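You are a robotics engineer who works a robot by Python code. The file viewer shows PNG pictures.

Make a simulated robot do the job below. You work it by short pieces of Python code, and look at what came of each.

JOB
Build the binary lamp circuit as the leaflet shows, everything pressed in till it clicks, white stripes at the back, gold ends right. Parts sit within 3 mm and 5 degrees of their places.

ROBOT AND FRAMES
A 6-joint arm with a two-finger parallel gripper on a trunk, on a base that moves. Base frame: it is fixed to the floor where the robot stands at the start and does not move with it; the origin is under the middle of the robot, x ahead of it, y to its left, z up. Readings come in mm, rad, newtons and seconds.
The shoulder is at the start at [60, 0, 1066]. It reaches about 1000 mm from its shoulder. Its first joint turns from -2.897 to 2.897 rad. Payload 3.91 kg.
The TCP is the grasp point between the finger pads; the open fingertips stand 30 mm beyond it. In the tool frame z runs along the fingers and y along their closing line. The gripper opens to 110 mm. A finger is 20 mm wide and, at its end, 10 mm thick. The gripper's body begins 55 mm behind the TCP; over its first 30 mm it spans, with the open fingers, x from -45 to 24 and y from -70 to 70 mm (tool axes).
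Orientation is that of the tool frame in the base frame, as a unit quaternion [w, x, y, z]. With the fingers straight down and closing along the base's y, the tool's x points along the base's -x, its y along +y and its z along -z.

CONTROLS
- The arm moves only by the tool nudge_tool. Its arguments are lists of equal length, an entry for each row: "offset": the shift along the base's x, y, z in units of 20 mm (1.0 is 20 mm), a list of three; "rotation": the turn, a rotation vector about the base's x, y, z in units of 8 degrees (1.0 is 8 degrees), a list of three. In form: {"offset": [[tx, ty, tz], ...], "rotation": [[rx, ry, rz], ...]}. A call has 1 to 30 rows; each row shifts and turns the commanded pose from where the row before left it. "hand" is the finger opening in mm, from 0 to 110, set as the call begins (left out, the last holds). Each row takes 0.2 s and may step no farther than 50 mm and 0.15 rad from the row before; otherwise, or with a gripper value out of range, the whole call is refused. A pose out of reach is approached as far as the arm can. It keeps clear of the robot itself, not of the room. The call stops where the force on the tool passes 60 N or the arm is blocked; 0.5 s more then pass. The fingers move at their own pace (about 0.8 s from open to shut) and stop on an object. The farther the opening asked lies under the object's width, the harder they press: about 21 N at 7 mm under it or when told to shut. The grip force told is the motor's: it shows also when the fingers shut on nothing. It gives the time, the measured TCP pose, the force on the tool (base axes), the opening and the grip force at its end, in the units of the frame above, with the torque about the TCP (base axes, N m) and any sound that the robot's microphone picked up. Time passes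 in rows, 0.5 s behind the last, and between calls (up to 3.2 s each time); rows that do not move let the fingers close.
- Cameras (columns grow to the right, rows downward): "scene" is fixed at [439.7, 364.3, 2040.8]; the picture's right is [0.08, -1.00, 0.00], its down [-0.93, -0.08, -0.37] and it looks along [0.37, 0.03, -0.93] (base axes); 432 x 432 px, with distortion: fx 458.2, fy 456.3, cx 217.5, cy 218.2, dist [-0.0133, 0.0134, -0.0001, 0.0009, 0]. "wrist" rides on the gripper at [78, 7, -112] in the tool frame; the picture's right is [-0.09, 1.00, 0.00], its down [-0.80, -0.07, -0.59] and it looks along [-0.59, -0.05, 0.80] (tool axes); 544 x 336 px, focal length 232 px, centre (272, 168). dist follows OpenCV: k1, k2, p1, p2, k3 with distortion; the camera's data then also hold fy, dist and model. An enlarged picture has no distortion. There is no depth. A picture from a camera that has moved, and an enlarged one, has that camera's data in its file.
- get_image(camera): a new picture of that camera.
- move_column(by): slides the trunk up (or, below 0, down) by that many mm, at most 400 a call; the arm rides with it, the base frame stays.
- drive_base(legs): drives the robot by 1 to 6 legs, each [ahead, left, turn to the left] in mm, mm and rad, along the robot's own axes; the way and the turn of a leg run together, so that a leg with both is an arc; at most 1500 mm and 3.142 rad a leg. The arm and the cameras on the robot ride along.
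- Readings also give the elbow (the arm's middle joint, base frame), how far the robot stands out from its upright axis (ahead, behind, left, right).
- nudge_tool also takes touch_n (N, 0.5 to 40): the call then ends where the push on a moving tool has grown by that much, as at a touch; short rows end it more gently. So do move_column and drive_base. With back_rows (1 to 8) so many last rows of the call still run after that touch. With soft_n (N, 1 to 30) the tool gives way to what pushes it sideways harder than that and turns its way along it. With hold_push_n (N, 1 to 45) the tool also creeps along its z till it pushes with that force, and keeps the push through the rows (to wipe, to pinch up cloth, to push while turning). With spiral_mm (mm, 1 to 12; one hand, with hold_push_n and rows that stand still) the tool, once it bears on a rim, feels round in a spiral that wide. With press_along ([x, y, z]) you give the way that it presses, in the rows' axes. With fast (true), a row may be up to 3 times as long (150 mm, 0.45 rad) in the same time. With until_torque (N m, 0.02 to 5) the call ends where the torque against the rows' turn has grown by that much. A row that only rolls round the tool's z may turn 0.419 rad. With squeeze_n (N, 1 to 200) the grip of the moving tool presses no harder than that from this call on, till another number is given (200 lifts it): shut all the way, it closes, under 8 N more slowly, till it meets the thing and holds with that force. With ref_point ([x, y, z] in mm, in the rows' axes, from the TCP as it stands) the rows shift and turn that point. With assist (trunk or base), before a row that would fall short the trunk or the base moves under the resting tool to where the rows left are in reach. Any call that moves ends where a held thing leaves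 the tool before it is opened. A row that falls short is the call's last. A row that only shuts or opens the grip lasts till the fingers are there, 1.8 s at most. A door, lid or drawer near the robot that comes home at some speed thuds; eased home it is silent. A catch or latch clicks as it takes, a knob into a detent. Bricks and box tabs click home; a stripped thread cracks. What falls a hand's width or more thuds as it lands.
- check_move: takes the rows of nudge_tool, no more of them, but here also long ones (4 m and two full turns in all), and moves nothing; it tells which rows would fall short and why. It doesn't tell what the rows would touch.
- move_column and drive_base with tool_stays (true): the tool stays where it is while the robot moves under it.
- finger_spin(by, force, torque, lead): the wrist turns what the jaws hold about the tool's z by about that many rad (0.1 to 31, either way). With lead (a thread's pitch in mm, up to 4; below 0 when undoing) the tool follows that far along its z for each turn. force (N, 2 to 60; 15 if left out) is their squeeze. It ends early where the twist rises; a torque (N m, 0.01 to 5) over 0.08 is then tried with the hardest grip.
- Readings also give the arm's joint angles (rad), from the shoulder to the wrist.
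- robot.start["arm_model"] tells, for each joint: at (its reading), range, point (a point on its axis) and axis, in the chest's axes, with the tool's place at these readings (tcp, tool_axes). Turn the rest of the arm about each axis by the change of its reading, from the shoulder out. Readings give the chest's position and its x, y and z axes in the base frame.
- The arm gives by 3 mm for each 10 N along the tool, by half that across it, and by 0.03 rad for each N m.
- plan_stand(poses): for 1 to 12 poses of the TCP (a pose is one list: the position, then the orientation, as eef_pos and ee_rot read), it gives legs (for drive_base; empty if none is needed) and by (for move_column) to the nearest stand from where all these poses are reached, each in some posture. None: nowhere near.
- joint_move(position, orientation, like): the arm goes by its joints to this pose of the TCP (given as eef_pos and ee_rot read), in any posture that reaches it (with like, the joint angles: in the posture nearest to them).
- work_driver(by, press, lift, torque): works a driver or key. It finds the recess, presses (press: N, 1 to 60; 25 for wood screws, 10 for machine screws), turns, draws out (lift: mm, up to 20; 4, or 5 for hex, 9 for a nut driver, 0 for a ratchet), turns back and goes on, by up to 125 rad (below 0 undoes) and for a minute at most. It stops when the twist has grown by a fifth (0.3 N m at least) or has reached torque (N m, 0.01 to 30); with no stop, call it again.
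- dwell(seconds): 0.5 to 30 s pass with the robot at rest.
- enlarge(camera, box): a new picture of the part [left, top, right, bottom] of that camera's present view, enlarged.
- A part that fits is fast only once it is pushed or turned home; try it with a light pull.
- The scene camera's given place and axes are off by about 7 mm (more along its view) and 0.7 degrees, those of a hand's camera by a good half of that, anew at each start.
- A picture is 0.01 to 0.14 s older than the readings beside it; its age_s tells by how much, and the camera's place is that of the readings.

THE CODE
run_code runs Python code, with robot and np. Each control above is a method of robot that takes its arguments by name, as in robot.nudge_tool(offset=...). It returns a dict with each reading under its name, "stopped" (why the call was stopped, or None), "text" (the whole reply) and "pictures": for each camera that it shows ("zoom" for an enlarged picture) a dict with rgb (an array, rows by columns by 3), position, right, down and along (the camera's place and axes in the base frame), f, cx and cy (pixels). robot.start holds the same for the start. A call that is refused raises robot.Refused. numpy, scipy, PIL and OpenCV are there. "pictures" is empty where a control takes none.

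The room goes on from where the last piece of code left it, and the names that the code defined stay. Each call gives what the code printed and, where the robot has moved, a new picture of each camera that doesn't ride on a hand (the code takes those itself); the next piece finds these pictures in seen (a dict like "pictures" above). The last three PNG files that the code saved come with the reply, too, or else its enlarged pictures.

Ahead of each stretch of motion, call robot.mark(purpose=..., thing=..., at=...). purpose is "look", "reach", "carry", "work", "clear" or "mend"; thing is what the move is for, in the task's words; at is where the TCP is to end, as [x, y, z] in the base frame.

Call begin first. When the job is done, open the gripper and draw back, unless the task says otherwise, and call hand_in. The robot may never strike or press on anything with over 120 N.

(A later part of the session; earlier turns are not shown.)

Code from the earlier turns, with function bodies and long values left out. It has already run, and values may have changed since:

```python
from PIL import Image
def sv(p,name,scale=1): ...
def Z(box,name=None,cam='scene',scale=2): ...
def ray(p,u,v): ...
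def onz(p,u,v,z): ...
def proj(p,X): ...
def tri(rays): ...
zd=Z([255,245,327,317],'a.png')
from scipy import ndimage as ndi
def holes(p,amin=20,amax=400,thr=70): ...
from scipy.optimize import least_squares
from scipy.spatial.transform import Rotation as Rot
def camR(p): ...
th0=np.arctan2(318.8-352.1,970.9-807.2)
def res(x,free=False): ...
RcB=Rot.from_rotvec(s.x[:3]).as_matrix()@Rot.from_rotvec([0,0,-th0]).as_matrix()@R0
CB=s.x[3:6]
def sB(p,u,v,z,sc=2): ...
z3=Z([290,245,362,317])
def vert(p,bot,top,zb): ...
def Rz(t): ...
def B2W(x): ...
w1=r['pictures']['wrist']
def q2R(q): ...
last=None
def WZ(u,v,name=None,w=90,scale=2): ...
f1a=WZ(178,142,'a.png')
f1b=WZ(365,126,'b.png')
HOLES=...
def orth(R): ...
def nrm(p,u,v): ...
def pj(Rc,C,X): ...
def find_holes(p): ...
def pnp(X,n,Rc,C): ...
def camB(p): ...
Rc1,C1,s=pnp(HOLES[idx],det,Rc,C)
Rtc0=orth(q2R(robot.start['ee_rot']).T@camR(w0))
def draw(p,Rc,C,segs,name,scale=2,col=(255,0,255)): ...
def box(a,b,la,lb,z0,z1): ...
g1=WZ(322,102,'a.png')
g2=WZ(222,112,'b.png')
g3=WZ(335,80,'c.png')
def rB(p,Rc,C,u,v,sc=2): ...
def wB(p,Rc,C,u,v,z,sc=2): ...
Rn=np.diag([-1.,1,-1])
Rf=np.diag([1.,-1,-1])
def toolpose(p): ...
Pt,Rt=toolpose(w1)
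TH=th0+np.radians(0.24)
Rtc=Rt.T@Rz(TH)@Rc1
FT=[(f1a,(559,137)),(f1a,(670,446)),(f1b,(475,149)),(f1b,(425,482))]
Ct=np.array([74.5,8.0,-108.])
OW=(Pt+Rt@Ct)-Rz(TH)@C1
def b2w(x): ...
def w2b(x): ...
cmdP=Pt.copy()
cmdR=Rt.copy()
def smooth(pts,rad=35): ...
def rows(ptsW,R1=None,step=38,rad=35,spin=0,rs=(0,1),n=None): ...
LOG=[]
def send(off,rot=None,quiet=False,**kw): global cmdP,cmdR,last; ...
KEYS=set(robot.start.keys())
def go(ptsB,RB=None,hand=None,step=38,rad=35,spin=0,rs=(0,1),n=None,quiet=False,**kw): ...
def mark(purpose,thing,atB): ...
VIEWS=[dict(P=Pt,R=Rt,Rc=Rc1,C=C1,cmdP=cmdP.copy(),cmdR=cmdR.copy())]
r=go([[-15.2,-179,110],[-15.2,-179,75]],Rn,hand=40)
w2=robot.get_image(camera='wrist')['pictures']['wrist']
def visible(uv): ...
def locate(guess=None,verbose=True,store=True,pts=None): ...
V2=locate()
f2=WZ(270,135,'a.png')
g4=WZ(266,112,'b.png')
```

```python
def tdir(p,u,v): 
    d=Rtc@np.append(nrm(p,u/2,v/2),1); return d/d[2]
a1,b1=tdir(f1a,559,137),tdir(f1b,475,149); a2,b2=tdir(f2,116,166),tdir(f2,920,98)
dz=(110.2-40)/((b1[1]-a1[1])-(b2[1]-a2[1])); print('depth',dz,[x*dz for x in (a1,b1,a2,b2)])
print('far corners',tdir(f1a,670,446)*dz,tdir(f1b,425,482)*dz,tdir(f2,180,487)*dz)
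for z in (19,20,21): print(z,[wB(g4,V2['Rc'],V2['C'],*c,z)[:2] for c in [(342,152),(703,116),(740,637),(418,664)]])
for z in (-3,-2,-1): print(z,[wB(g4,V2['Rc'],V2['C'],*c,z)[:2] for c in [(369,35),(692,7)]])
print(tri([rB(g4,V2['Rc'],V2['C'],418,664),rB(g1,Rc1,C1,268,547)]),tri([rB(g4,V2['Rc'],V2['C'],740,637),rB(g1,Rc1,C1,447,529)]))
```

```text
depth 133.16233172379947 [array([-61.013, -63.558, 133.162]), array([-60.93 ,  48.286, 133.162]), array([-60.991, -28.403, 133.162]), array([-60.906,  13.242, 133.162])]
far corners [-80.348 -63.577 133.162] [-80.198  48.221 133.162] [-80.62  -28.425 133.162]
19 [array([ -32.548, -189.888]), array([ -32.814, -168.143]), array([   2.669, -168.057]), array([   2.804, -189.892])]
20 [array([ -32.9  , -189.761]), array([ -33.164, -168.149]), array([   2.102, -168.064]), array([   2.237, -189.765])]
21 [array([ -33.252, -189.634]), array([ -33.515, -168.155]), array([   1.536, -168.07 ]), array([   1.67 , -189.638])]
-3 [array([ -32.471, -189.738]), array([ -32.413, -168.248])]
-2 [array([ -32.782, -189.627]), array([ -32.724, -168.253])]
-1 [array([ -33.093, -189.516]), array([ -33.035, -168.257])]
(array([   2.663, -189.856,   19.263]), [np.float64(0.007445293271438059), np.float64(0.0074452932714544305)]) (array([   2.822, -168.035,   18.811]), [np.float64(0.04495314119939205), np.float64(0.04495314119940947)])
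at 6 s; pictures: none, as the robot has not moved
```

```python
Ct=np.array([70.7,7.6,-103.2])
def refit():
    global OW
    OW=np.mean([V['P']+V['R']@Ct-Rz(TH)@V['C'] for V in VIEWS],0)
refit();print(OW)
def sync(V):
    global cmdP
    PB=V['C']-V['Rc']@Rtc.T@Ct; cmdP=b2w(PB)
sync(V2); print(w2b(cmdP))
mark('reach','grey push button',[-15,-179,33])
r=go([[-15,-179,60],[-15,-179,33]],step=22)
V3=locate(); sv(V3['w'],'a.png',2); g=WZ(270,135,'b.png',w=120)
```

```text
[826.295 366.734 801.169]
[ -19.538 -176.579   80.255]
clock: 6.9 | eef_pos: [776.1, 194.6, 835.2] | ee_rot: [0.001, 0.098, 0.995, -0.002] | contact_force: [-0.8, 0.0, -0.6] | ft_torque: [0.0, 0.01, -0.01] | finger_gap: 40.0 | finger_force: 0.1 |  || extra: {"joints allow a turn about the tool's z of": [3.316, -2.618]} stopped: None
  cmdB [ -15. -179.   33.] readB [ -15.6 -178.6   34. ] F [-0.8 -0.2 -0.6] gap 40.0 0.1 n 4
holes 4 rms 0.04 sd [0.07 0.1  0.13] | tcpB [ -15.25 -178.94   33.09] minus cmd [-0.25  0.06  0.09] rot deg [-0.01 -0.11 -0.02] read rot [-0.12 -0.16  0.03]
at 7 s; pictures: scene, a.png, b.png
```

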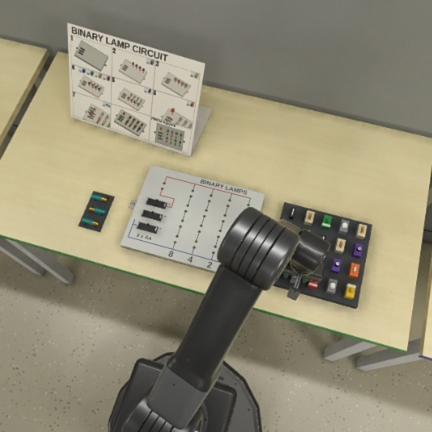

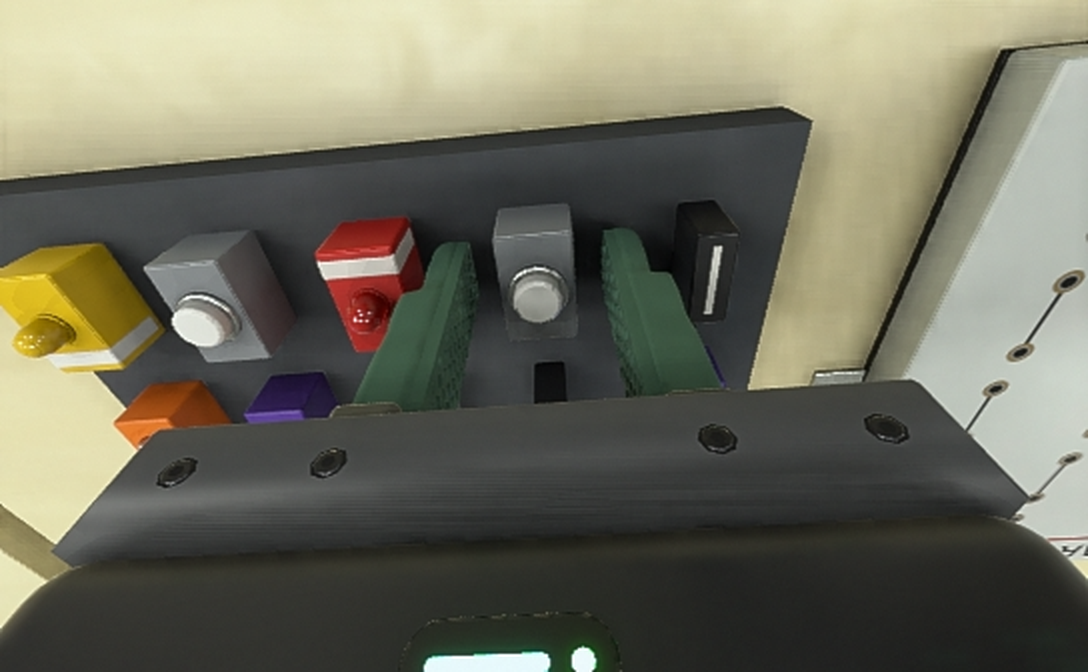

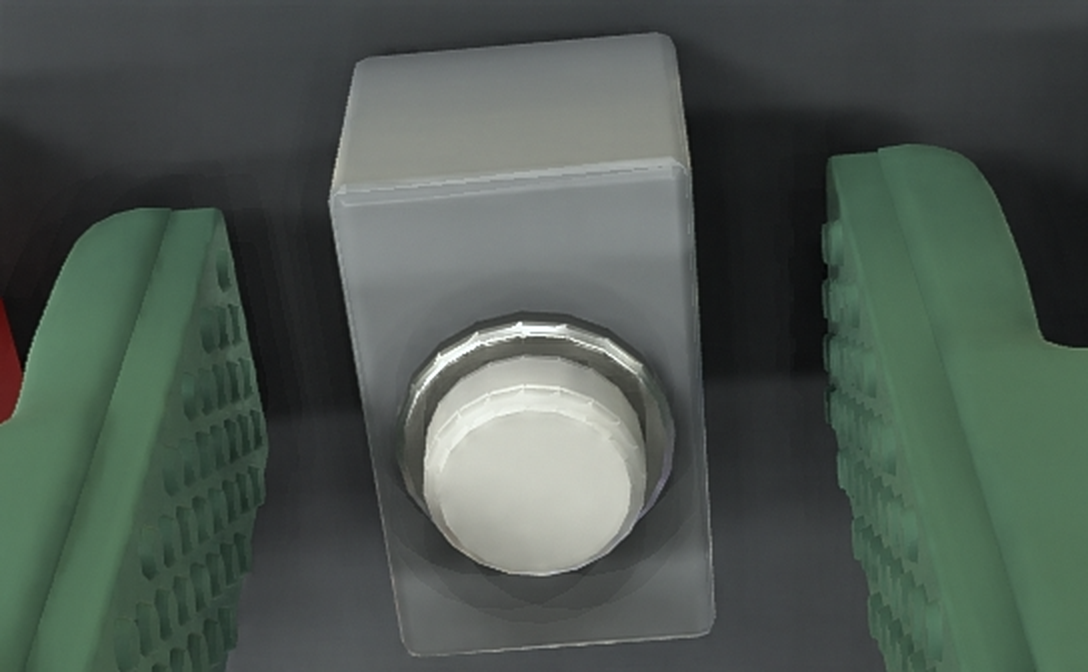

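```python
def grip(h=0,**kw): return send([[0,0,0]],hand=h,**kw)
r=grip()
gA=WZ(270,135,w=120)
mark('carry','grey push button',[150,171,35])
r=go([[-15,-179,100],[150,171,100],[150,171,58]],rad=[(28,60),(60,30)],step=42)
V4=locate(); sv(V4['w'],'a.png',2); gB=WZ(270,135,w=120)
Image.fromarray(np.vstack([gA['rgb'],gB['rgb']])).resize((1088,1344)).save('b.png')
```

```text
clock: 7.9 | eef_pos: [776.6, 192.3, 834.5] | ee_rot: [0.0, 0.098, 0.995, -0.002] | contact_force: [0.5, 0.8, -1.0] | mean force: [0.06, -0.28, -0.04] | ft_torque: [0.03, 0.01, 0.01] | finger_gap: 20.9 | finger_force: 20.6 |  || extra: {'mean force': [0.06, -0.28, -0.04], "joints allow a turn about the tool's z of": [3.316, -2.618]} stopped: None
  cmdB [ -15. -179.   33.] readB [ -14.7 -180.8   33.3] F [ 0.3  0.9 -1. ] gap 20.9 20.6 n 1
clock: 11.8 | eef_pos: [1005.4, 504.4, 861.4] | ee_rot: [0.0, 0.098, 0.995, -0.002] | contact_force: [0.3, 0.0, -0.1] | ft_torque: [0.0, -0.02, -0.01] | finger_gap: 20.9 | finger_force: 21.1 |  || extra: {"joints allow a turn about the tool's z of": [2.618, -3.316]} stopped: None
  cmdB [150. 171.  58.] readB [148.8 170.   60.2] F [ 0.3  0.1 -0.1] gap 20.9 21.1 n 14
holes 12 rms 0.08 sd [0.04 0.02 0.02] | tcpB [150.71 170.37  59.01] minus cmd [ 0.71 -0.63  1.01] rot deg [ 0.01 -0.07  0.02] read rot [-0.19 -0.09  0.01]
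at 12 s; pictures: scene, a.png, b.png
```

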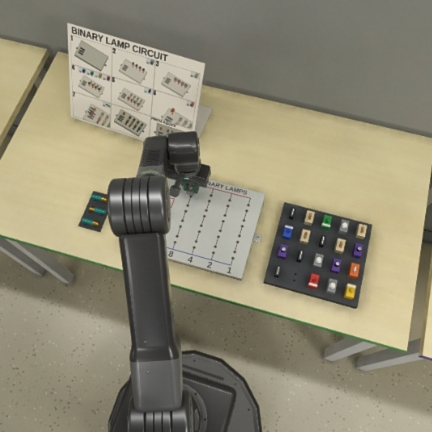

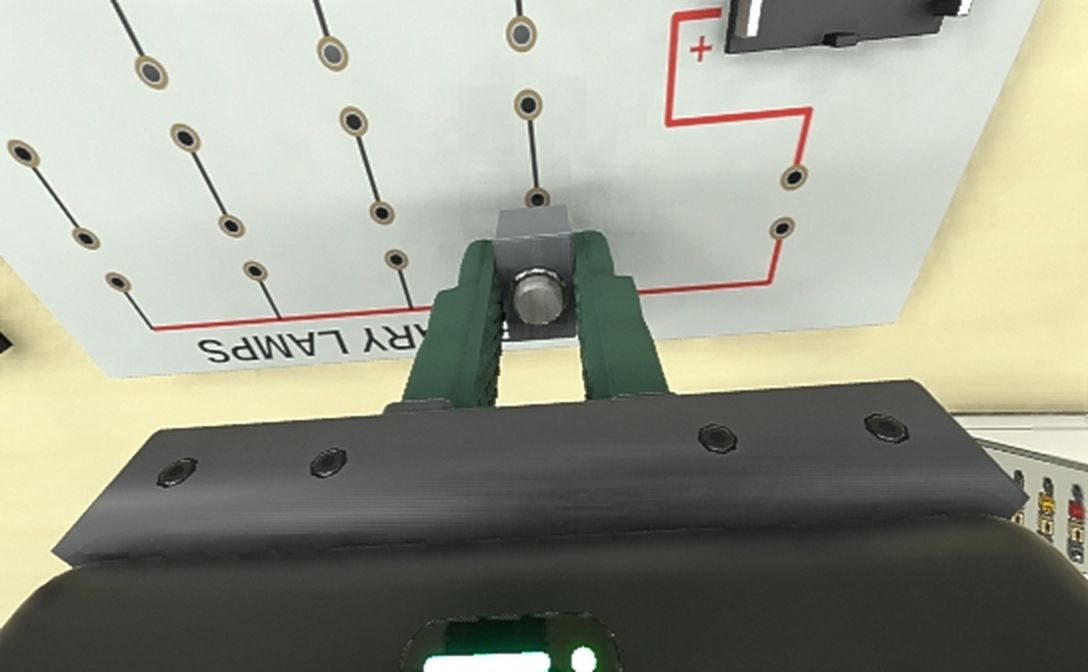

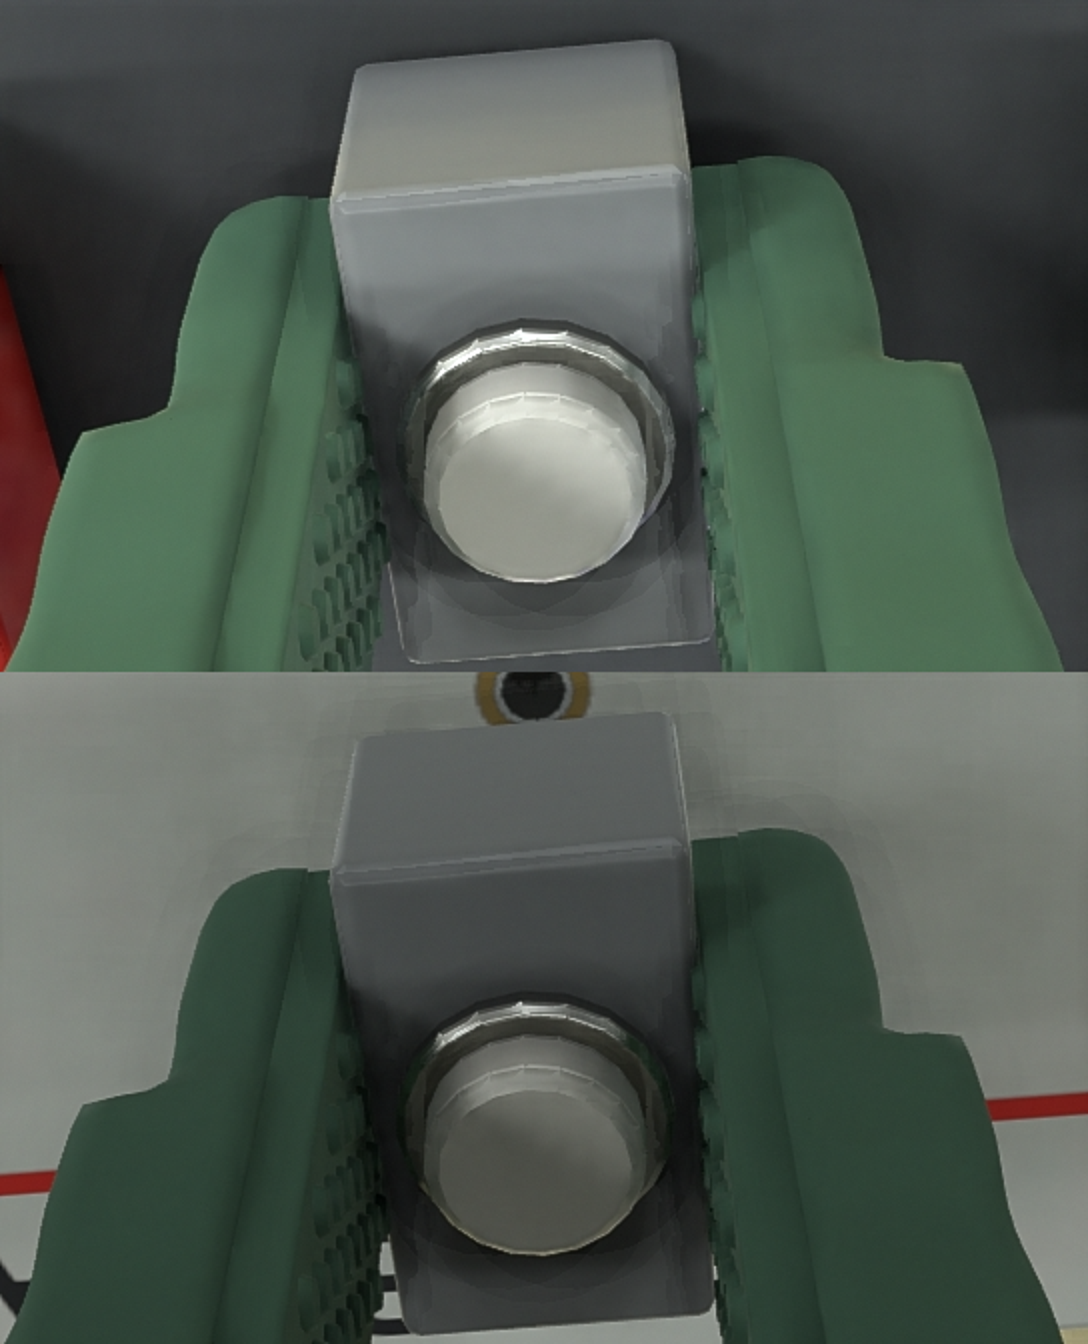

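```python
def inhand(p,u,v,z):  # tool-frame point at tool height z, returned as (a,b) offset for the unturned hand
    d=Rtc@np.append(nrm(p,u/2,v/2),1); X=Ct+d*(z-Ct[2])/d[2]; return np.array([-X[0],X[1]])
q=[inhand(gB,358,66,35.4),inhand(gB,673,38,35.4),inhand(gB,408,664,13.4),inhand(gB,714,640,13.4)];print(q,np.mean(q,0))
offs=np.mean(q,0)
sync(V4)
T=np.array([150,171])-offs
r=go([[*T,54],[*T,34]],step=3.5,rad=2,touch_n=8)
print(r['text'])
V5=locate(); sv(V5['w'],'a.png',2); gC=WZ(270,130,'b.png',w=120)
```

```text
[array([-16.777, -10.656]), array([-16.847,  10.962]), array([ 18.159, -10.587]), array([17.973, 10.881])] [0.627 0.15 ]
clock: 14.5 | eef_pos: [1005.3, 505.0, 836.3] | ee_rot: [0.0, 0.096, 0.995, 0.0] | contact_force: [0.0, 3.2, -1.4] | ft_torque: [0.03, 0.0, -0.03] | finger_gap: 20.9 | finger_force: 20.8 |  || extra: {"joints allow a turn about the tool's z of": [2.618, -3.316], 'heard': 'snap', 'stopped in row 10': "the force on the tool changed by as much as was asked; the commanded pose now lies on the row's line, as far along as the tool got"} stopped: stopped in row 10: the force on the tool changed by as much as was asked; the commanded pose now lies on the row's line, as far along as the tool got
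  cmdB [149.4 170.9  34. ] readB [148.6 170.6  35.1] F [-0.6  3.1 -1.4] gap 20.9 20.8 n 10
clock: 14.5
eef_pos: [1005.3, 505.0, 836.3]
ee_rot: [0.0, 0.096, 0.995, 0.0]
contact_force: [0.0, 3.2, -1.4]
ft_torque: [0.03, 0.0, -0.03]
finger_gap: 20.9
finger_force: 20.8
joint angles: [-0.36, 1.098, 0.0, 1.143, 0.0, 0.899, 0.342]
elbow: [742.6, 529.8, 1304.3]
joints allow a turn about the tool's z of: [2.618, -3.316]
trunk travel left (down, up): [-481.0, 59.0]
robot x, y, heading: [328.5, 493.8, -0.21]
stands out: [703.0, 280.0, 280.0, 280.0]
chest position: [333.5, 493.6, 1066.5]
chest axes: [[0.9775, -0.2109, -0.0017], [0.2109, 0.9775, -0.0011], [0.0019, 0.0007, 1.0]]
heard: snap
stopped in row 10: the force on the tool changed by as much as was asked; the commanded pose now lies on the row's line, as far along as the tool got
holes 11 rms 0.09 sd [0.04 0.01 0.02] | tcpB [149.49 170.82  35.01] minus cmd [ 0.12 -0.03  1.01] rot deg [ 0.22 -0.    0.07] read rot [ 0.08 -0.08  0.07]
at 14 s; pictures: scene, a.png, b.png
```

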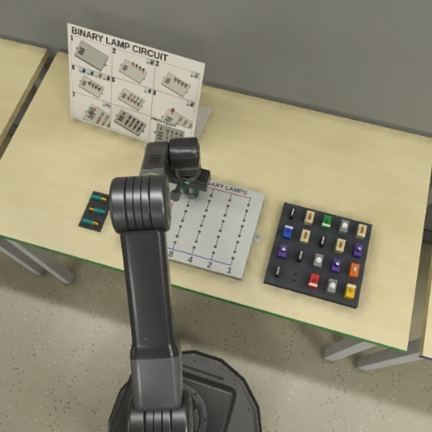

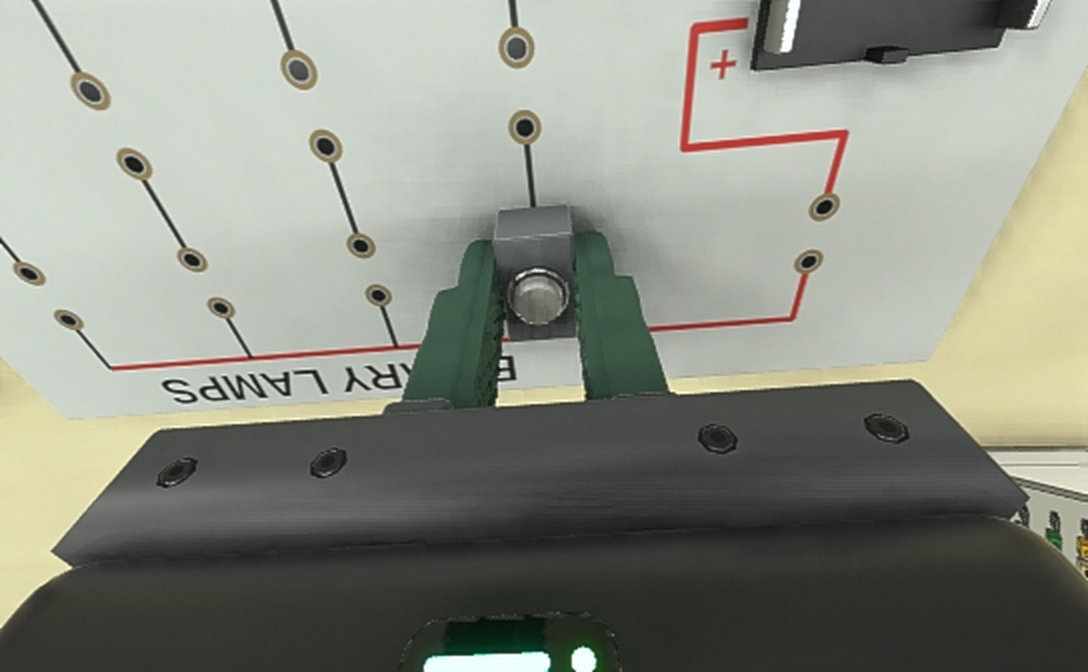

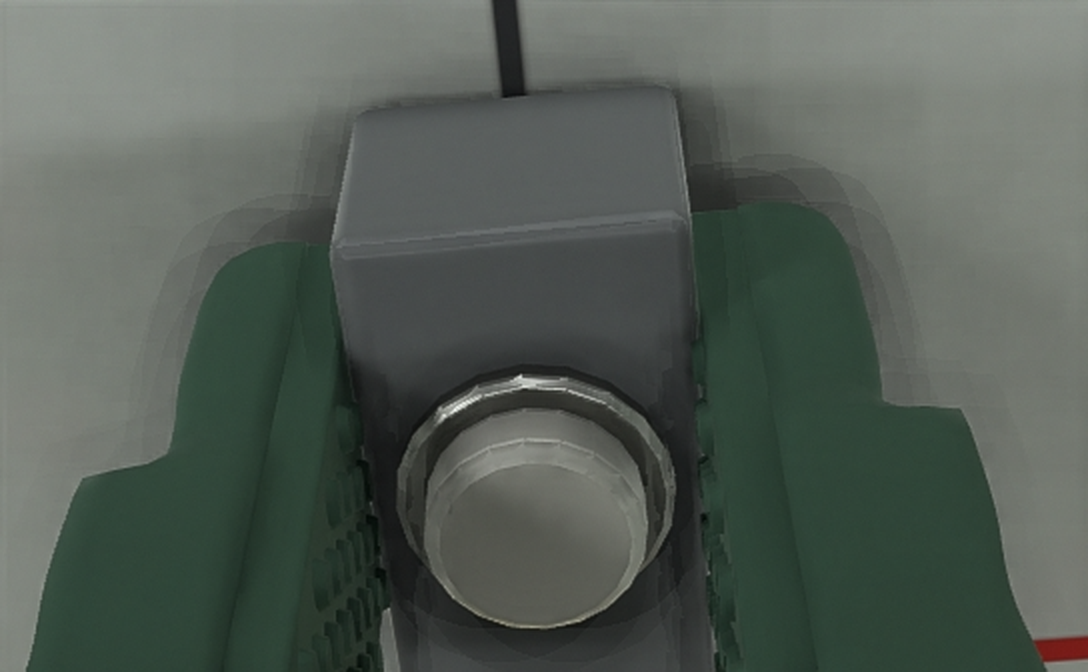

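```python
cmdP=b2w([149.4,170.85,34.8])
mark('work','grey push button',[149.4,170.9,36])
r=send([[0,0,1.2],[0,0,0],[0,0,0],[0,0,0]])
V6=locate(store=False)
```

```text
clock: 15.3 | eef_pos: [1005.3, 505.0, 836.3] | ee_rot: [0.0, 0.096, 0.995, 0.0] | contact_force: [-0.2, 4.5, -1.2] | mean force: [0.31, 4.65, -1.31] | ft_torque: [0.04, -0.06, -0.02] | finger_gap: 20.9 | finger_force: 20.5 |  || extra: {'mean force': [0.31, 4.65, -1.31], "joints allow a turn about the tool's z of": [2.618, -3.316]} stopped: None
  cmdB [149.4 170.9  36. ] readB [148.6 170.6  35.1] F [-1.1  4.4 -1.2] gap 20.9 20.5 n 4
holes 11 rms 0.09 sd [0.04 0.01 0.02] | tcpB [149.49 170.8   35.01] minus cmd [ 0.09 -0.05 -0.99] rot deg [ 0.24 -0.    0.07] read rot [ 0.1  -0.08  0.08]
at 15 s; pictures: scene, 107_zoom.png, 108_zoom.png, 109_zoom.png
```

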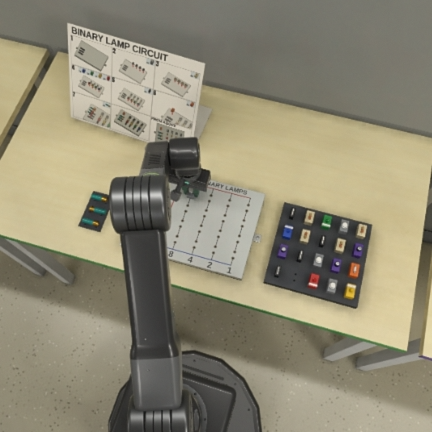

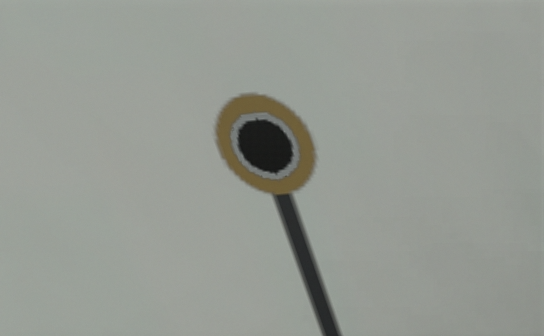

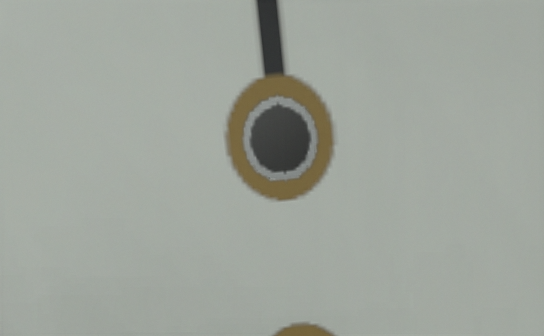

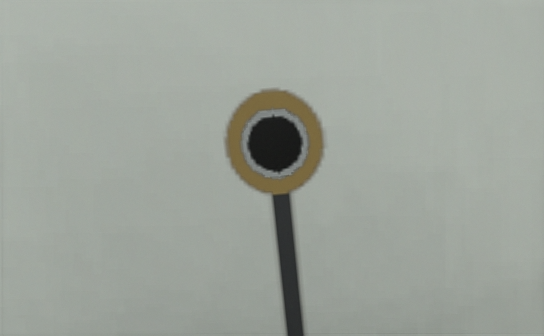

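```python
r=send([[0,0,1.3],[0,0,0],[0,0,0]])
V6=locate(store=False); sv(V6['w'],'a.png',1)
```

```text
clock: 16.0 | eef_pos: [1005.3, 504.9, 836.3] | ee_rot: [0.0, 0.096, 0.995, 0.0] | contact_force: [2.8, 5.4, -4.7] | mean force: [3.31, 5.12, -4.24] | ft_torque: [0.04, -0.07, 0.0] | finger_gap: 20.9 | finger_force: 20.9 |  || extra: {'mean force': [3.31, 5.12, -4.24], "joints allow a turn about the tool's z of": [2.618, -3.316]} stopped: None
  cmdB [149.4 170.9  37.3] readB [148.6 170.5  35.1] F [ 1.7  5.8 -4.7] gap 20.9 20.9 n 3
holes 11 rms 0.09 sd [0.04 0.01 0.02] | tcpB [149.45 170.78  35.02] minus cmd [ 0.05 -0.07 -2.28] rot deg [ 0.26 -0.06  0.06] read rot [ 0.12 -0.13  0.07]
at 16 s; pictures: scene, a.png
```

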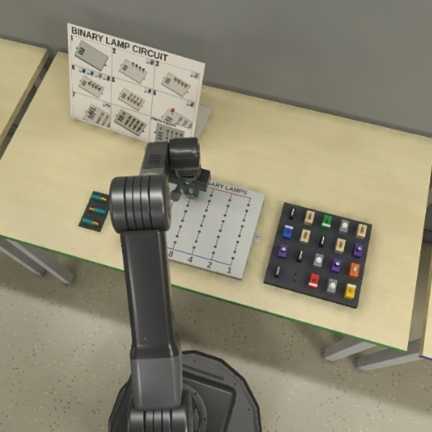

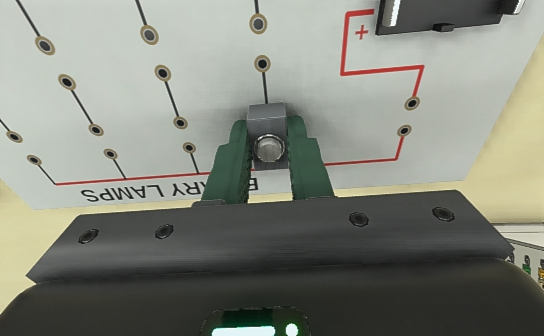

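```python
Mc=Rz(TH+0.003).copy(); Mc[2,:2]=-0.9*np.array([165,350])/(165**2+350**2)
cB=np.array([149.4,170.5,37.0])
def b2w(x): return OW+Mc@np.asarray(x,float)
def w2b(x): return np.linalg.solve(Mc,np.asarray(x,float)-OW)
def refit():
    global OW
    c=w2b(cmdP); OW=np.mean([V['P']+V['R']@Ct-Mc@V['C'] for V in VIEWS],0); return c
refit(); cmdP=b2w(cB)
def edge(p,z,a0,a1,hw,sgn=1):
    A=np.arange(a0,a1,0.05);Bs=np.linspace(-hw,hw,41)
    X=np.stack([np.repeat(-A,len(Bs)),np.tile(Bs,len(A)),np.full(len(A)*len(Bs),z)],1)
    q=pj(Rtc,Ct,X)*p['f']+[p['cx'],p['cy']]-.5
    im=p['rgb'].astype(float)
    S=np.stack([ndi.map_coordinates(im[...,k],[q[:,1],q[:,0]],order=1,mode='nearest') for k in range(3)],1).reshape(len(A),len(Bs),3)
    G=np.median(np.linalg.norm(ndi.gaussian_filter1d(S,2.5,axis=0,order=1),axis=2),axis=1)
    return A[G.argmax()],G.max()
def held(L=36,W=22,zb=35.1,H=22,name=None):
    p=WZ(270,134,w=130)
    f,gf=edge(p,zb,-L/2-3,-L/2+3,W/2-2.5); b,gb=edge(p,zb-H,L/2-3,L/2+3,W/2-2.5)
    af=f+L/2-0.3; ab=b-L/2+0.5
    print('in hand: a from front edge %.2f (%.1f), from back edge %.2f (%.1f)'%(af,gf,ab,gb))
    if name: draw(p,Rtc,Ct,box(-(af+ab)/2,0,L,W,zb-H,zb),name)
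    return af,ab,p
print(edge(gB,35.1,-21,-15,8),edge(gB,13.1,15,21,8))
def release(thing,h=38):
    mark('clear',thing,w2b(cmdP)); return send([[0,0,0]],hand=h,quiet=True)
def reach(thing,a,b,RB=Rn,z=33,zt=82,hand=None,spin=0,rs=(0,1)):
    c=w2b(cmdP); mark('reach',thing,[a,b,z])
    return go([[c[0],c[1],zt],[a,b,zt],[a,b,z]],RB,hand=hand,rad=[(22,50),(50,22)],step=42,spin=spin,rs=rs,quiet=True)
release('grey push button')
reach('second grey push button',45,-229)
V=locate(); sv(V['w'],'a.png',2); held(name='b.png'); Z([160,160,232,232],'c.png')
```

```text
(np.float64(-16.949999999999942), np.float64(4.036650702643235)) (np.float64(17.950000000000042), np.float64(20.177504503305286))
  cmdB [149.4 170.5  37. ] readB [150.1 169.   36.9] F [0.2 1.  0.4] gap 38.1 0.0 n 1
  cmdB [  45. -229.   33.] readB [  45.1 -229.6   36.5] F [-0.5 -0.1  0.5] gap 38.1 0.1 n 14
few holes 0
in hand: a from front edge -1.00 (7.4), from back edge -1.95 (8.9)
at 21 s; pictures: scene, a.png, b.png, c.png
```

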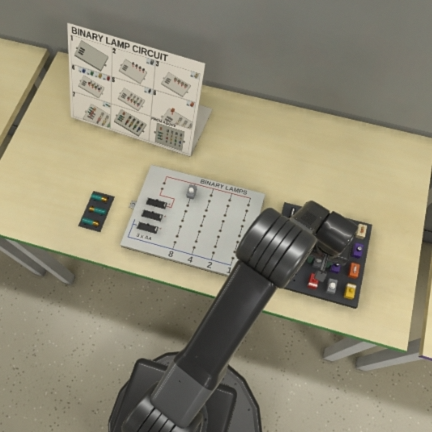

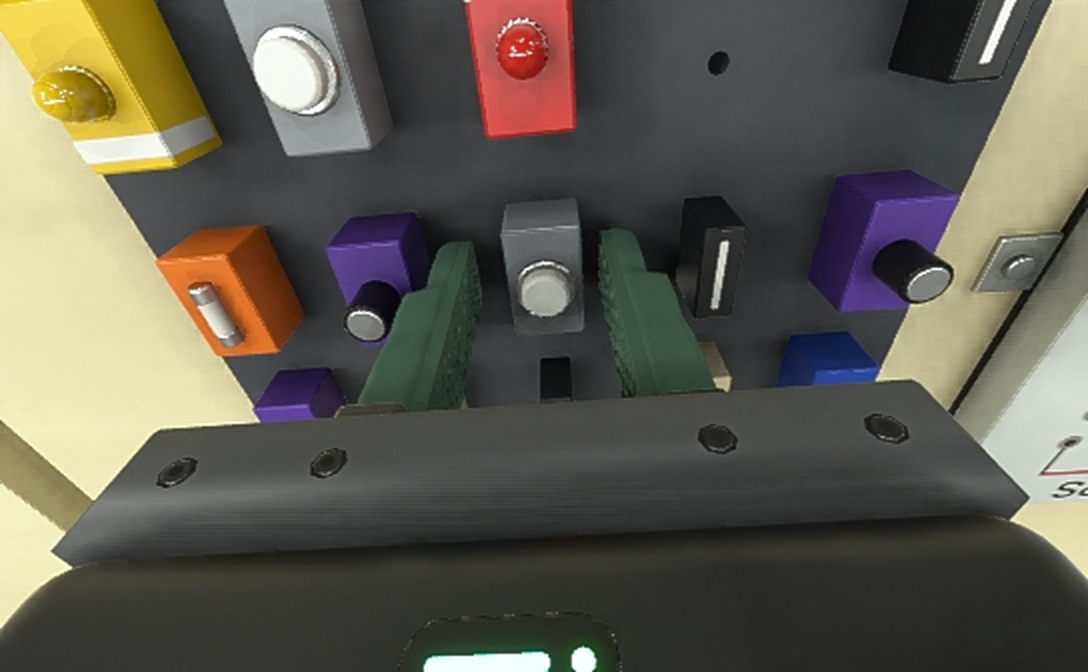

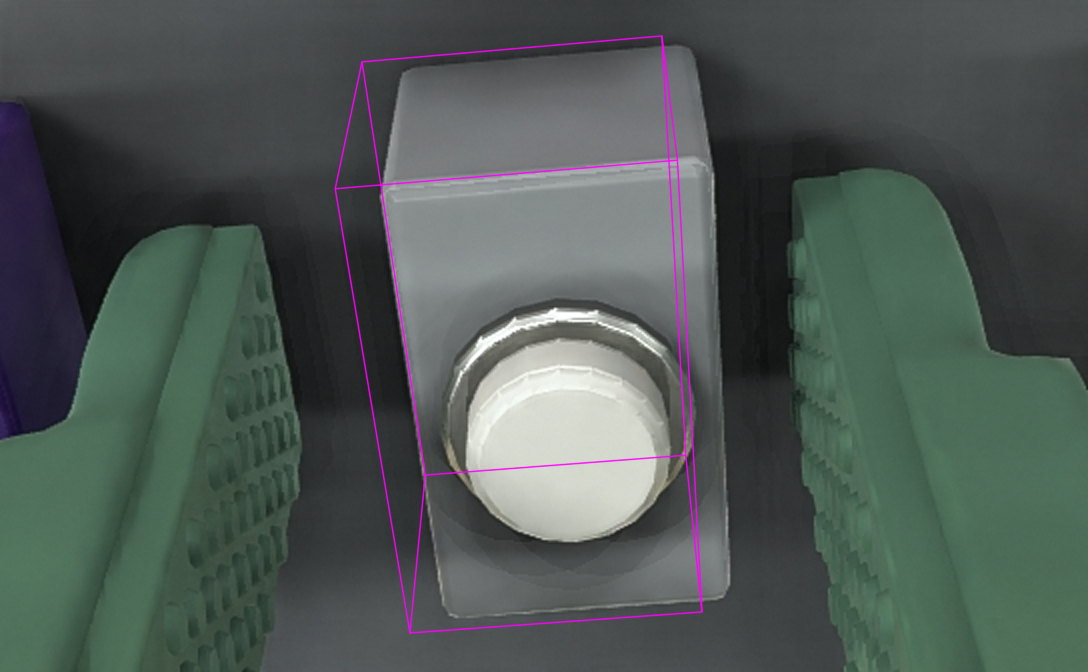

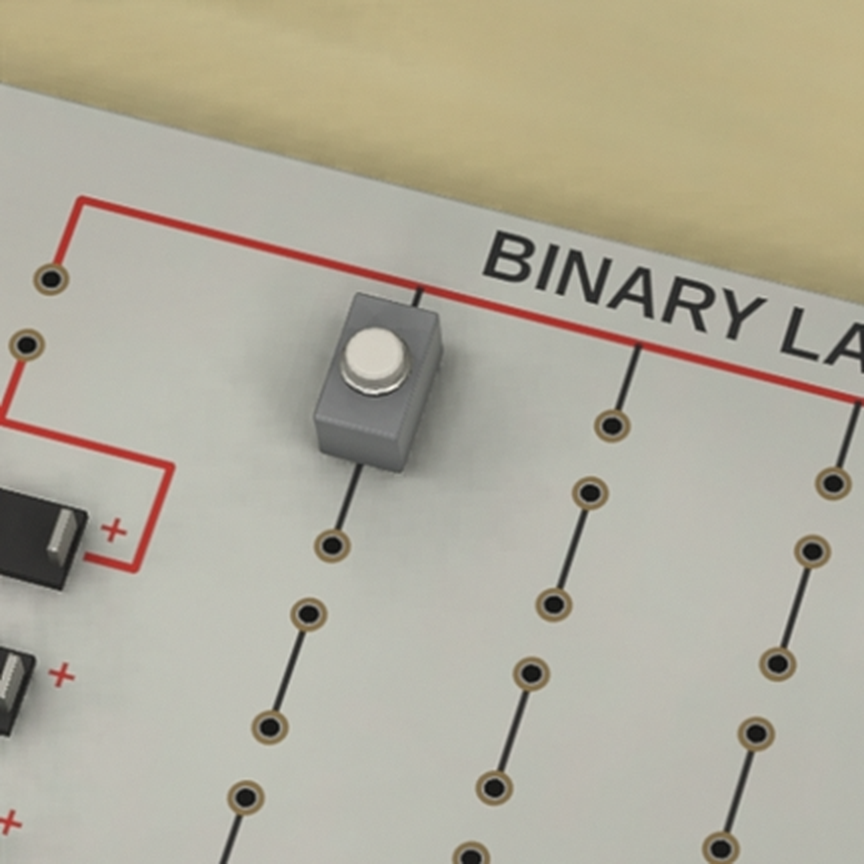

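```python
import itertools
# frame H: at the TCP, axes like the board's for the unturned hand (a forward, b left, z up)
def camH(): return Rn@Rtc, Rn@Ct
def fitbox(p,x0,dims=(36,22,22),rr=1.0,free=(0,1,2),cam=None,gripped=False,name=None,spans=(45,14,5)):
    Rc,C=cam or camH(); x=np.zeros(6); x[:len(x0)]=x0   # bottom centre, rotvec
    im=p['rgb'].astype(float); h=np.array(dims)/2.; hi=h-rr; cc=np.array([0,0,h[2]])
    def topix(X): return pj(Rc,C,X)*p['f']+[p['cx'],p['cy']]
    for span in spans:
        R=Rot.from_rotvec(x[3:]).as_matrix(); Cl=R.T@(C-x[:3])-cc; meas=[]
        for ax in range(3):
            o=[k for k in range(3) if k!=ax]
            for s0,s1 in itertools.product((-1,1),(-1,1)):
                if (s0*Cl[o[0]]>hi[o[0]])==(s1*Cl[o[1]]>hi[o[1]]): continue
                segs=[(-.9,-.1),(.1,.9)]
                if gripped and ax==0: segs=[(-.95,-.7)]
                for t0,t1 in segs:
                    E=np.zeros((25,3));E[:,o[0]]=s0*hi[o[0]];E[:,o[1]]=s1*hi[o[1]];E[:,ax]=np.linspace(t0,t1,25)*hi[ax]
                    e=np.eye(3)[ax];n=np.cross(e,E[12]-Cl);n/=np.linalg.norm(n)
                    if n[o[0]]*s0+n[o[1]]*s1<0:n=-n
                    Q=topix((E+rr*n+cc)@R.T+x[:3]);t=Q[-1]-Q[0]
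                    if np.linalg.norm(t)<4 or Q.min()<2 or Q[:,0].max()>im.shape[1]-2 or Q[:,1].max()>im.shape[0]-2: continue
                    t/=np.linalg.norm(t);nn=np.array([-t[1],t[0]])
                    if nn@(topix((E[12]+3*n+cc)@R.T+x[:3])[0]-Q[12])<0: nn=-nn
                    ss=np.arange(-span,span+.01,.25);G=Q[None]+ss[:,None,None]*nn-.5
                    S=np.stack([ndi.map_coordinates(im[...,k],[G[...,1],G[...,0]],order=1,mode='nearest') for k in range(3)],2)
                    g=np.median(np.linalg.norm(ndi.gaussian_filter1d(np.log(S+15),3,axis=0,order=1),axis=2),axis=1)
                    g=g*np.exp(-.5*(ss/span)**2)
                    pk=[k for k in range(1,len(g)-1) if g[k]>=g[k-1] and g[k]>g[k+1] and g[k]>.6*g.max()]
                    k=pk[-1] if pk else g.argmax()
                    q=Q[12]+ss[k]*nn; d=Rc@np.append(nrm(p,*q),1)
                    meas.append((E[12],e,n,d/np.linalg.norm(d),q))
        def f(y):
            xx=x.copy();xx[list(free)]=y;R=Rot.from_rotvec(xx[3:]).as_matrix();out=[]
            for E,e,n,d,q in meas:
                m=np.cross(R@e,d);m/=np.linalg.norm(m)
                if m@(R@n)<0:m=-m
                out.append(m@(C-(R@(E+cc)+xx[:3]))-rr)
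            return np.array(out)
        s=least_squares(f,x[list(free)],loss='soft_l1',f_scale=0.1);x[list(free)]=s.x
    print('box',x[:3].round(2),'rot',np.degrees(x[3:]).round(2),'res',np.round(s.fun,2))
    if name:
        R=Rot.from_rotvec(x[3:]).as_matrix()
        draw(p,Rc,C,[(R@A+x[:3],R@B+x[:3]) for A,B in box(0,0,dims[0],dims[1],0,dims[2])],name)
    return x
# check on the earlier picture, whose pose is known: expect (0.25,-0.06,-35.1)
fitbox(g,[0,0,-35],spans=(14,5,3))
fitbox(gB,[0,0,-35],gripped=True,spans=(14,5,3))
p=WZ(270,134,w=130); x=fitbox(p,[-1,2,-37],name='a.png',spans=(14,5,3))
```

```text
box [  0.4    0.1  -35.65] rot [0. 0. 0.] res [ 0.06  0.07  0.03  0.07 -0.03 -0.03 -0.04 -0.04  0.    0.   -0.    0.03]
box [  0.68   0.09 -35.38] rot [0. 0. 0.] res [ 0.06  0.03 -0.13  0.03 -0.01 -0.04  0.03 -0.   -0.    0.06]
box [ -0.18   2.39 -37.44] rot [0. 0. 0.] res [ 0.07  0.11  0.03  0.03 -0.04 -0.04 -0.04 -0.04 -0.   -0.    0.03  0.03]
at 21 s; pictures: a.png
```

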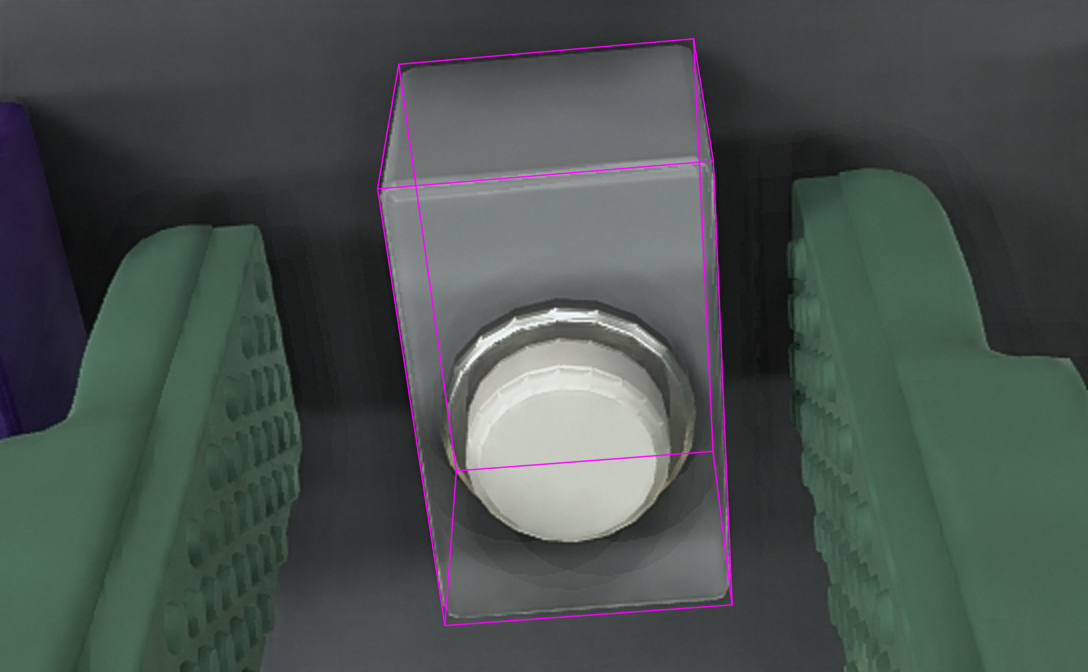

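```python
def centre_grip(x,trueB,flip=False,zb=-35.4):
    global cmdP
    d=np.array([x[0]-0.3,x[1]-0.1,x[2]-zb]); 
    if flip: d[:2]*=-1
    d[np.abs(d)<[0.8,0.3,0.6]]=0
    r=send([Mc@d,[0,0,0],[0,0,0]],hand=0,quiet=True) if d.any() else send([[0,0,0]],hand=0,quiet=True)
    # re-anchor the command on what the camera measured
    xx=np.array(x[:3])+[0,0,0.4]
    if flip: xx[:2]*=-1
    cmdP=b2w(np.array(trueB)-xx+d); return r
def carry(thing,a,b,RB=Rn,zt=100,zh=56,spin=0,rs=(0,1),zf=35):
    c=w2b(cmdP); mark('carry',thing,[a,b,zf])
    return go([[c[0],c[1],zt],[a,b,zt],[a,b,zh]],RB,rad=[(30,60),(60,28)],step=42,spin=spin,rs=rs,quiet=True)
def hover_look(dims=(36,22,22),name='b.png'):
    V=locate(); sv(V['w'],'a.png',1)
    p=WZ(270,134,w=130); x=fitbox(p,[0.4,0.1,-35.4],dims,gripped=True,name=name,spans=(14,5,3))
    return V,x
centre_grip(x,[45,-229,-2])
carry('second grey push button',149.7,114)
V,x=hover_look()
```

```text
cmdB [  45.  -226.7   31. ] readB [  46.1 -229.5   33.5] F [ 0.4 -0.7  0.4] gap 21.3 20.9 n 3
  cmdB [149.7 114.   56. ] readB [151.  114.3  56.2] F [0.8 0.4 0.4] gap 21.5 20.9 n 13
holes 10 rms 0.08 sd [0.05 0.02 0.02] | tcpB [149.81 115.6   54.61] minus cmd [ 0.11  1.6  -1.39] rot deg [-0.07 -0.01  0.06] read rot [-0.16 -0.02  0.08]
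box [ -0.66   0.12 -35.4 ] rot [0. 0. 0.] res [ 0.05  0.03 -0.01  0.09 -0.03  0.05 -0.04 -0.07 -0.04 -0.04]
at 26 s; pictures: scene, a.png, b.png
```

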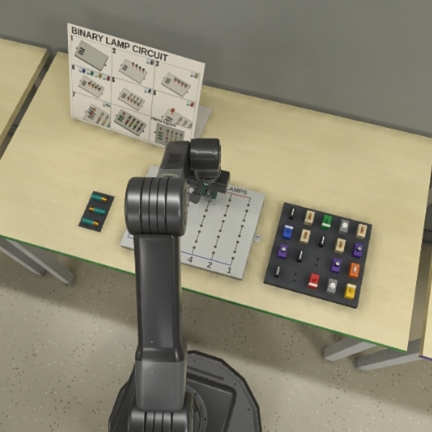

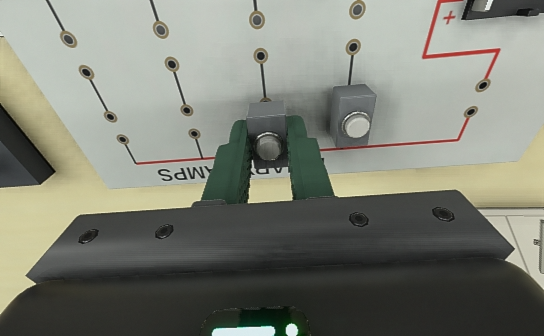

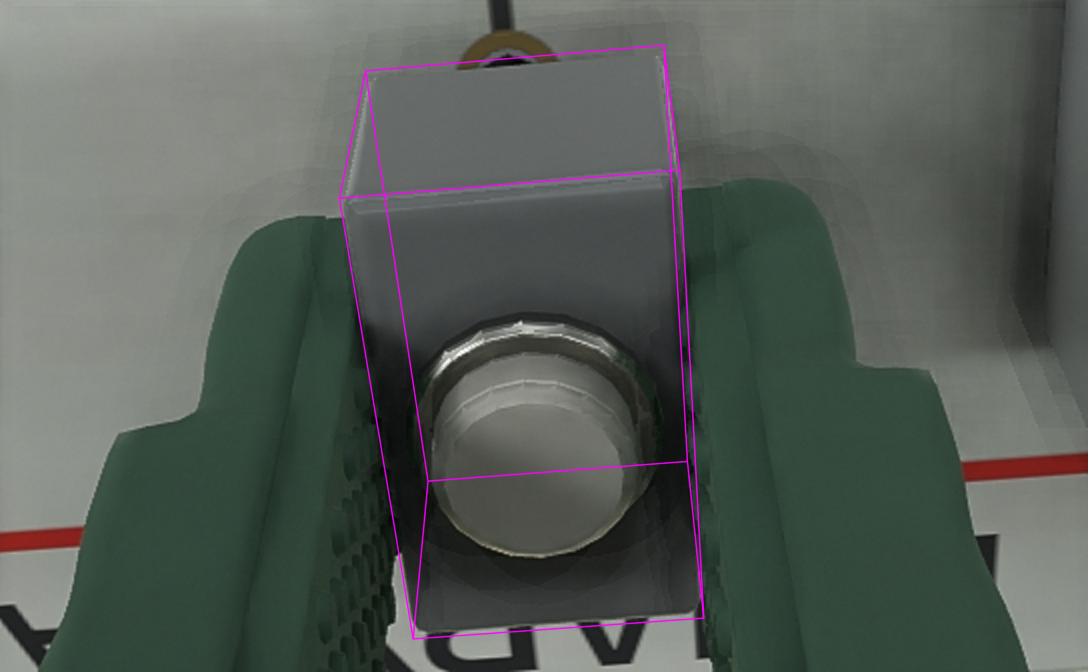

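```python
def insert(thing,V,x,a,b,over=2.5,touch=18,zbot=0):
    global cmdP
    sync(V); c=w2b(cmdP)
    pb=V['RtB']@(Rn@x[:3])          # part's bottom centre from the TCP, board axes
    T=np.array([a,b,zbot])-pb; T[2]-=0.35
    mark('work',thing,T)
    dz=c[2]-(T[2]-over); n=int(np.ceil(dz/4.0)); off=np.zeros((n,3)); off[:,2]=-dz/n
    off[0,:2]=T[:2]-c[:2]
    off[0,2]*=0.4; off[1:,2]=-(dz+off[0,2])/(n-1)
    r=send(off@Mc.T,touch_n=touch,quiet=True); print('heard',r.get('heard'))
    return r,T
def pull(thing,T,up=2.3):
    c=w2b(cmdP); mark('work',thing,T+[0,0,up])
    r=send([[0,0,T[2]+up-c[2]],[0,0,0],[0,0,0]],quiet=True); print('pull mean force',r['mean force'],r.get('heard')); return r
r,T=insert('second grey push button',V,x,150,114)
Va=locate(store=False)
if r.get('heard') and not r['stopped']:
    pull('second grey push button',T); Vb=locate(store=False)
sv(Va['w'],'a.png',1)
```

```text
cmdB [150.7 113.9  32.5] readB [152.1 112.5  37. ] F [1.9 0.5 5.6] gap 21.5 20.8 n 6
heard snap
holes 10 rms 0.09 sd [0.04 0.01 0.02] | tcpB [150.54 113.94  35.26] minus cmd [-0.11  0.01  2.72] rot deg [ 0.03 -0.15  0.06] read rot [-0.12 -0.26  0.08]
  cmdB [150.7 113.9  37.3] readB [152.1 112.5  37. ] F [ 4.7 -1.8 -4.4] gap 21.5 20.8 n 3
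pull mean force [3.38, -1.82, -3.51] None
holes 10 rms 0.09 sd [0.04 0.01 0.02] | tcpB [150.54 113.97  35.27] minus cmd [-0.11  0.04 -2.08] rot deg [-0.02 -0.15  0.07] read rot [-0.15 -0.27  0.07]
at 28 s; pictures: scene, a.png
```

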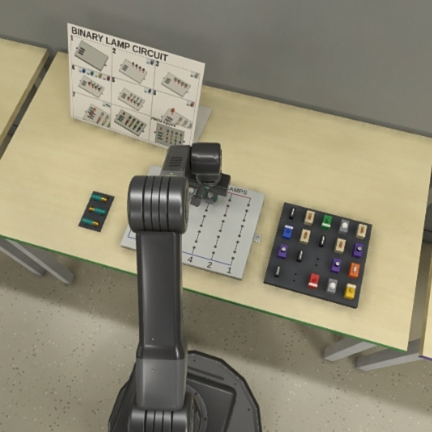

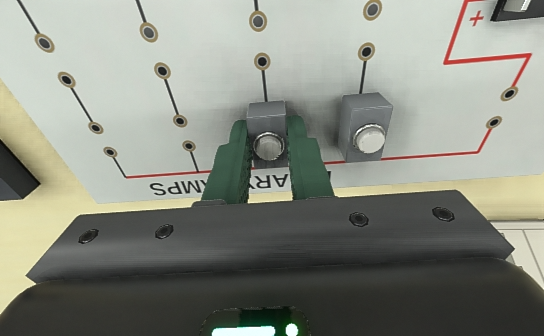

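```python
def fetch(thing,src,dims=(36,22,22),flip=False,hand=None,zt=82):
    r=reach(thing,src[0],src[1],Rf if flip else Rn,hand=hand,spin=-1 if flip else 0,rs=(0.06,0.9) if flip else (0,1),zt=zt)
    assert not r['stopped']
    p=WZ(270,134,w=130); x=fitbox(p,[0,0,-35.5],dims,name='c.png',spans=(40,14,5,3))
    assert np.abs(x[:3]-[0,0,-35.5]).max()<4.5, 'offset'
    return x
def bring(thing,x,src,dst,dims=(36,22,22),flip=False):
    r=centre_grip(x,[src[0],src[1],-2],flip); assert abs(r['finger_gap']-dims[1]+0.7)<1.5,'gap'
    r=carry(thing,dst[0],dst[1],spin=1 if flip else 0,rs=(0.12,0.92) if flip else (0,1)); assert not r['stopped']
    return hover_look(dims)
def fit(thing,V,x,dst,over=2.8):
    assert V['ok'] and np.abs(x[:3]-[0,0,-35.4]).max()<2.5 and abs(x[1]-.1)<.4 and V['sd'][3:].max()<.3,'look'
    r,T=insert(thing,V,x,*dst,over=over)
    assert r.get('heard') and not r['stopped'],'no snap'
    r=pull(thing,T); Vb=locate(store=False); print('seat height',T[2].round(2)); sv(Vb['w'],'a.png',1)
    return T
release('second grey push button')
nm='third grey push button'
x=fetch(nm,(-15,-279)); V,x=bring(nm,x,(-15,-279),(150,57)); T=fit(nm,V,x,(150,57))
```

```text
cmdB [150.7 113.9  37.3] readB [151.9 112.8  37.2] F [ 1.   0.1 -0.1] gap 37.8 0.0 n 1
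  cmdB [ -15. -279.   33.] readB [ -13.8 -282.5   34.7] F [-0.1  0.3 -0.5] gap 37.8 0.1 n 15
box [ -0.91   3.24 -36.83] rot [0. 0. 0.] res [ 0.07  0.08  0.02  0.03 -0.04 -0.04 -0.04 -0.04  0.    0.    0.03  0.06]
  cmdB [ -16.2 -275.9   31.6] readB [ -14.4 -278.3   33. ] F [-1.2 -2.8 -0.6] gap 21.0 20.1 n 3
  cmdB [150.  57.  56.] readB [149.2  58.7  58.4] F [0.6 1.6 0.5] gap 21.0 20.9 n 14
holes 6 rms 0.06 sd [0.11 0.05 0.03] | tcpB [148.56  60.62  56.3 ] minus cmd [-1.44  3.62  0.3 ] rot deg [0.02 0.04 0.07] read rot [-0.08  0.08  0.05]
box [  0.03   0.11 -35.63] rot [0. 0. 0.] res [ 0.04  0.06 -0.18  0.07  0.   -0.03  0.04 -0.03 -0.   -0.  ]
  cmdB [150.   56.9  32.5] readB [150.6  55.6  36.8] F [-0.2 -0.7  8.6] gap 21.0 21.1 n 6
heard snap
  cmdB [150.   56.9  37.6] readB [150.6  55.6  36.8] F [ 3.   0.7 -2.9] gap 21.0 21.0 n 3
pull mean force [3.0, -0.32, -1.53] None
holes 6 rms 0.06 sd [0.08 0.03 0.03] | tcpB [150.03  56.88  35.3 ] minus cmd [ 0.04  0.01 -2.28] rot deg [ 0.16 -0.02  0.08] read rot [ 0.04 -0.13  0.16]
seat height 35.28
at 40 s; pictures: scene, c.png, b.png, a.png
```

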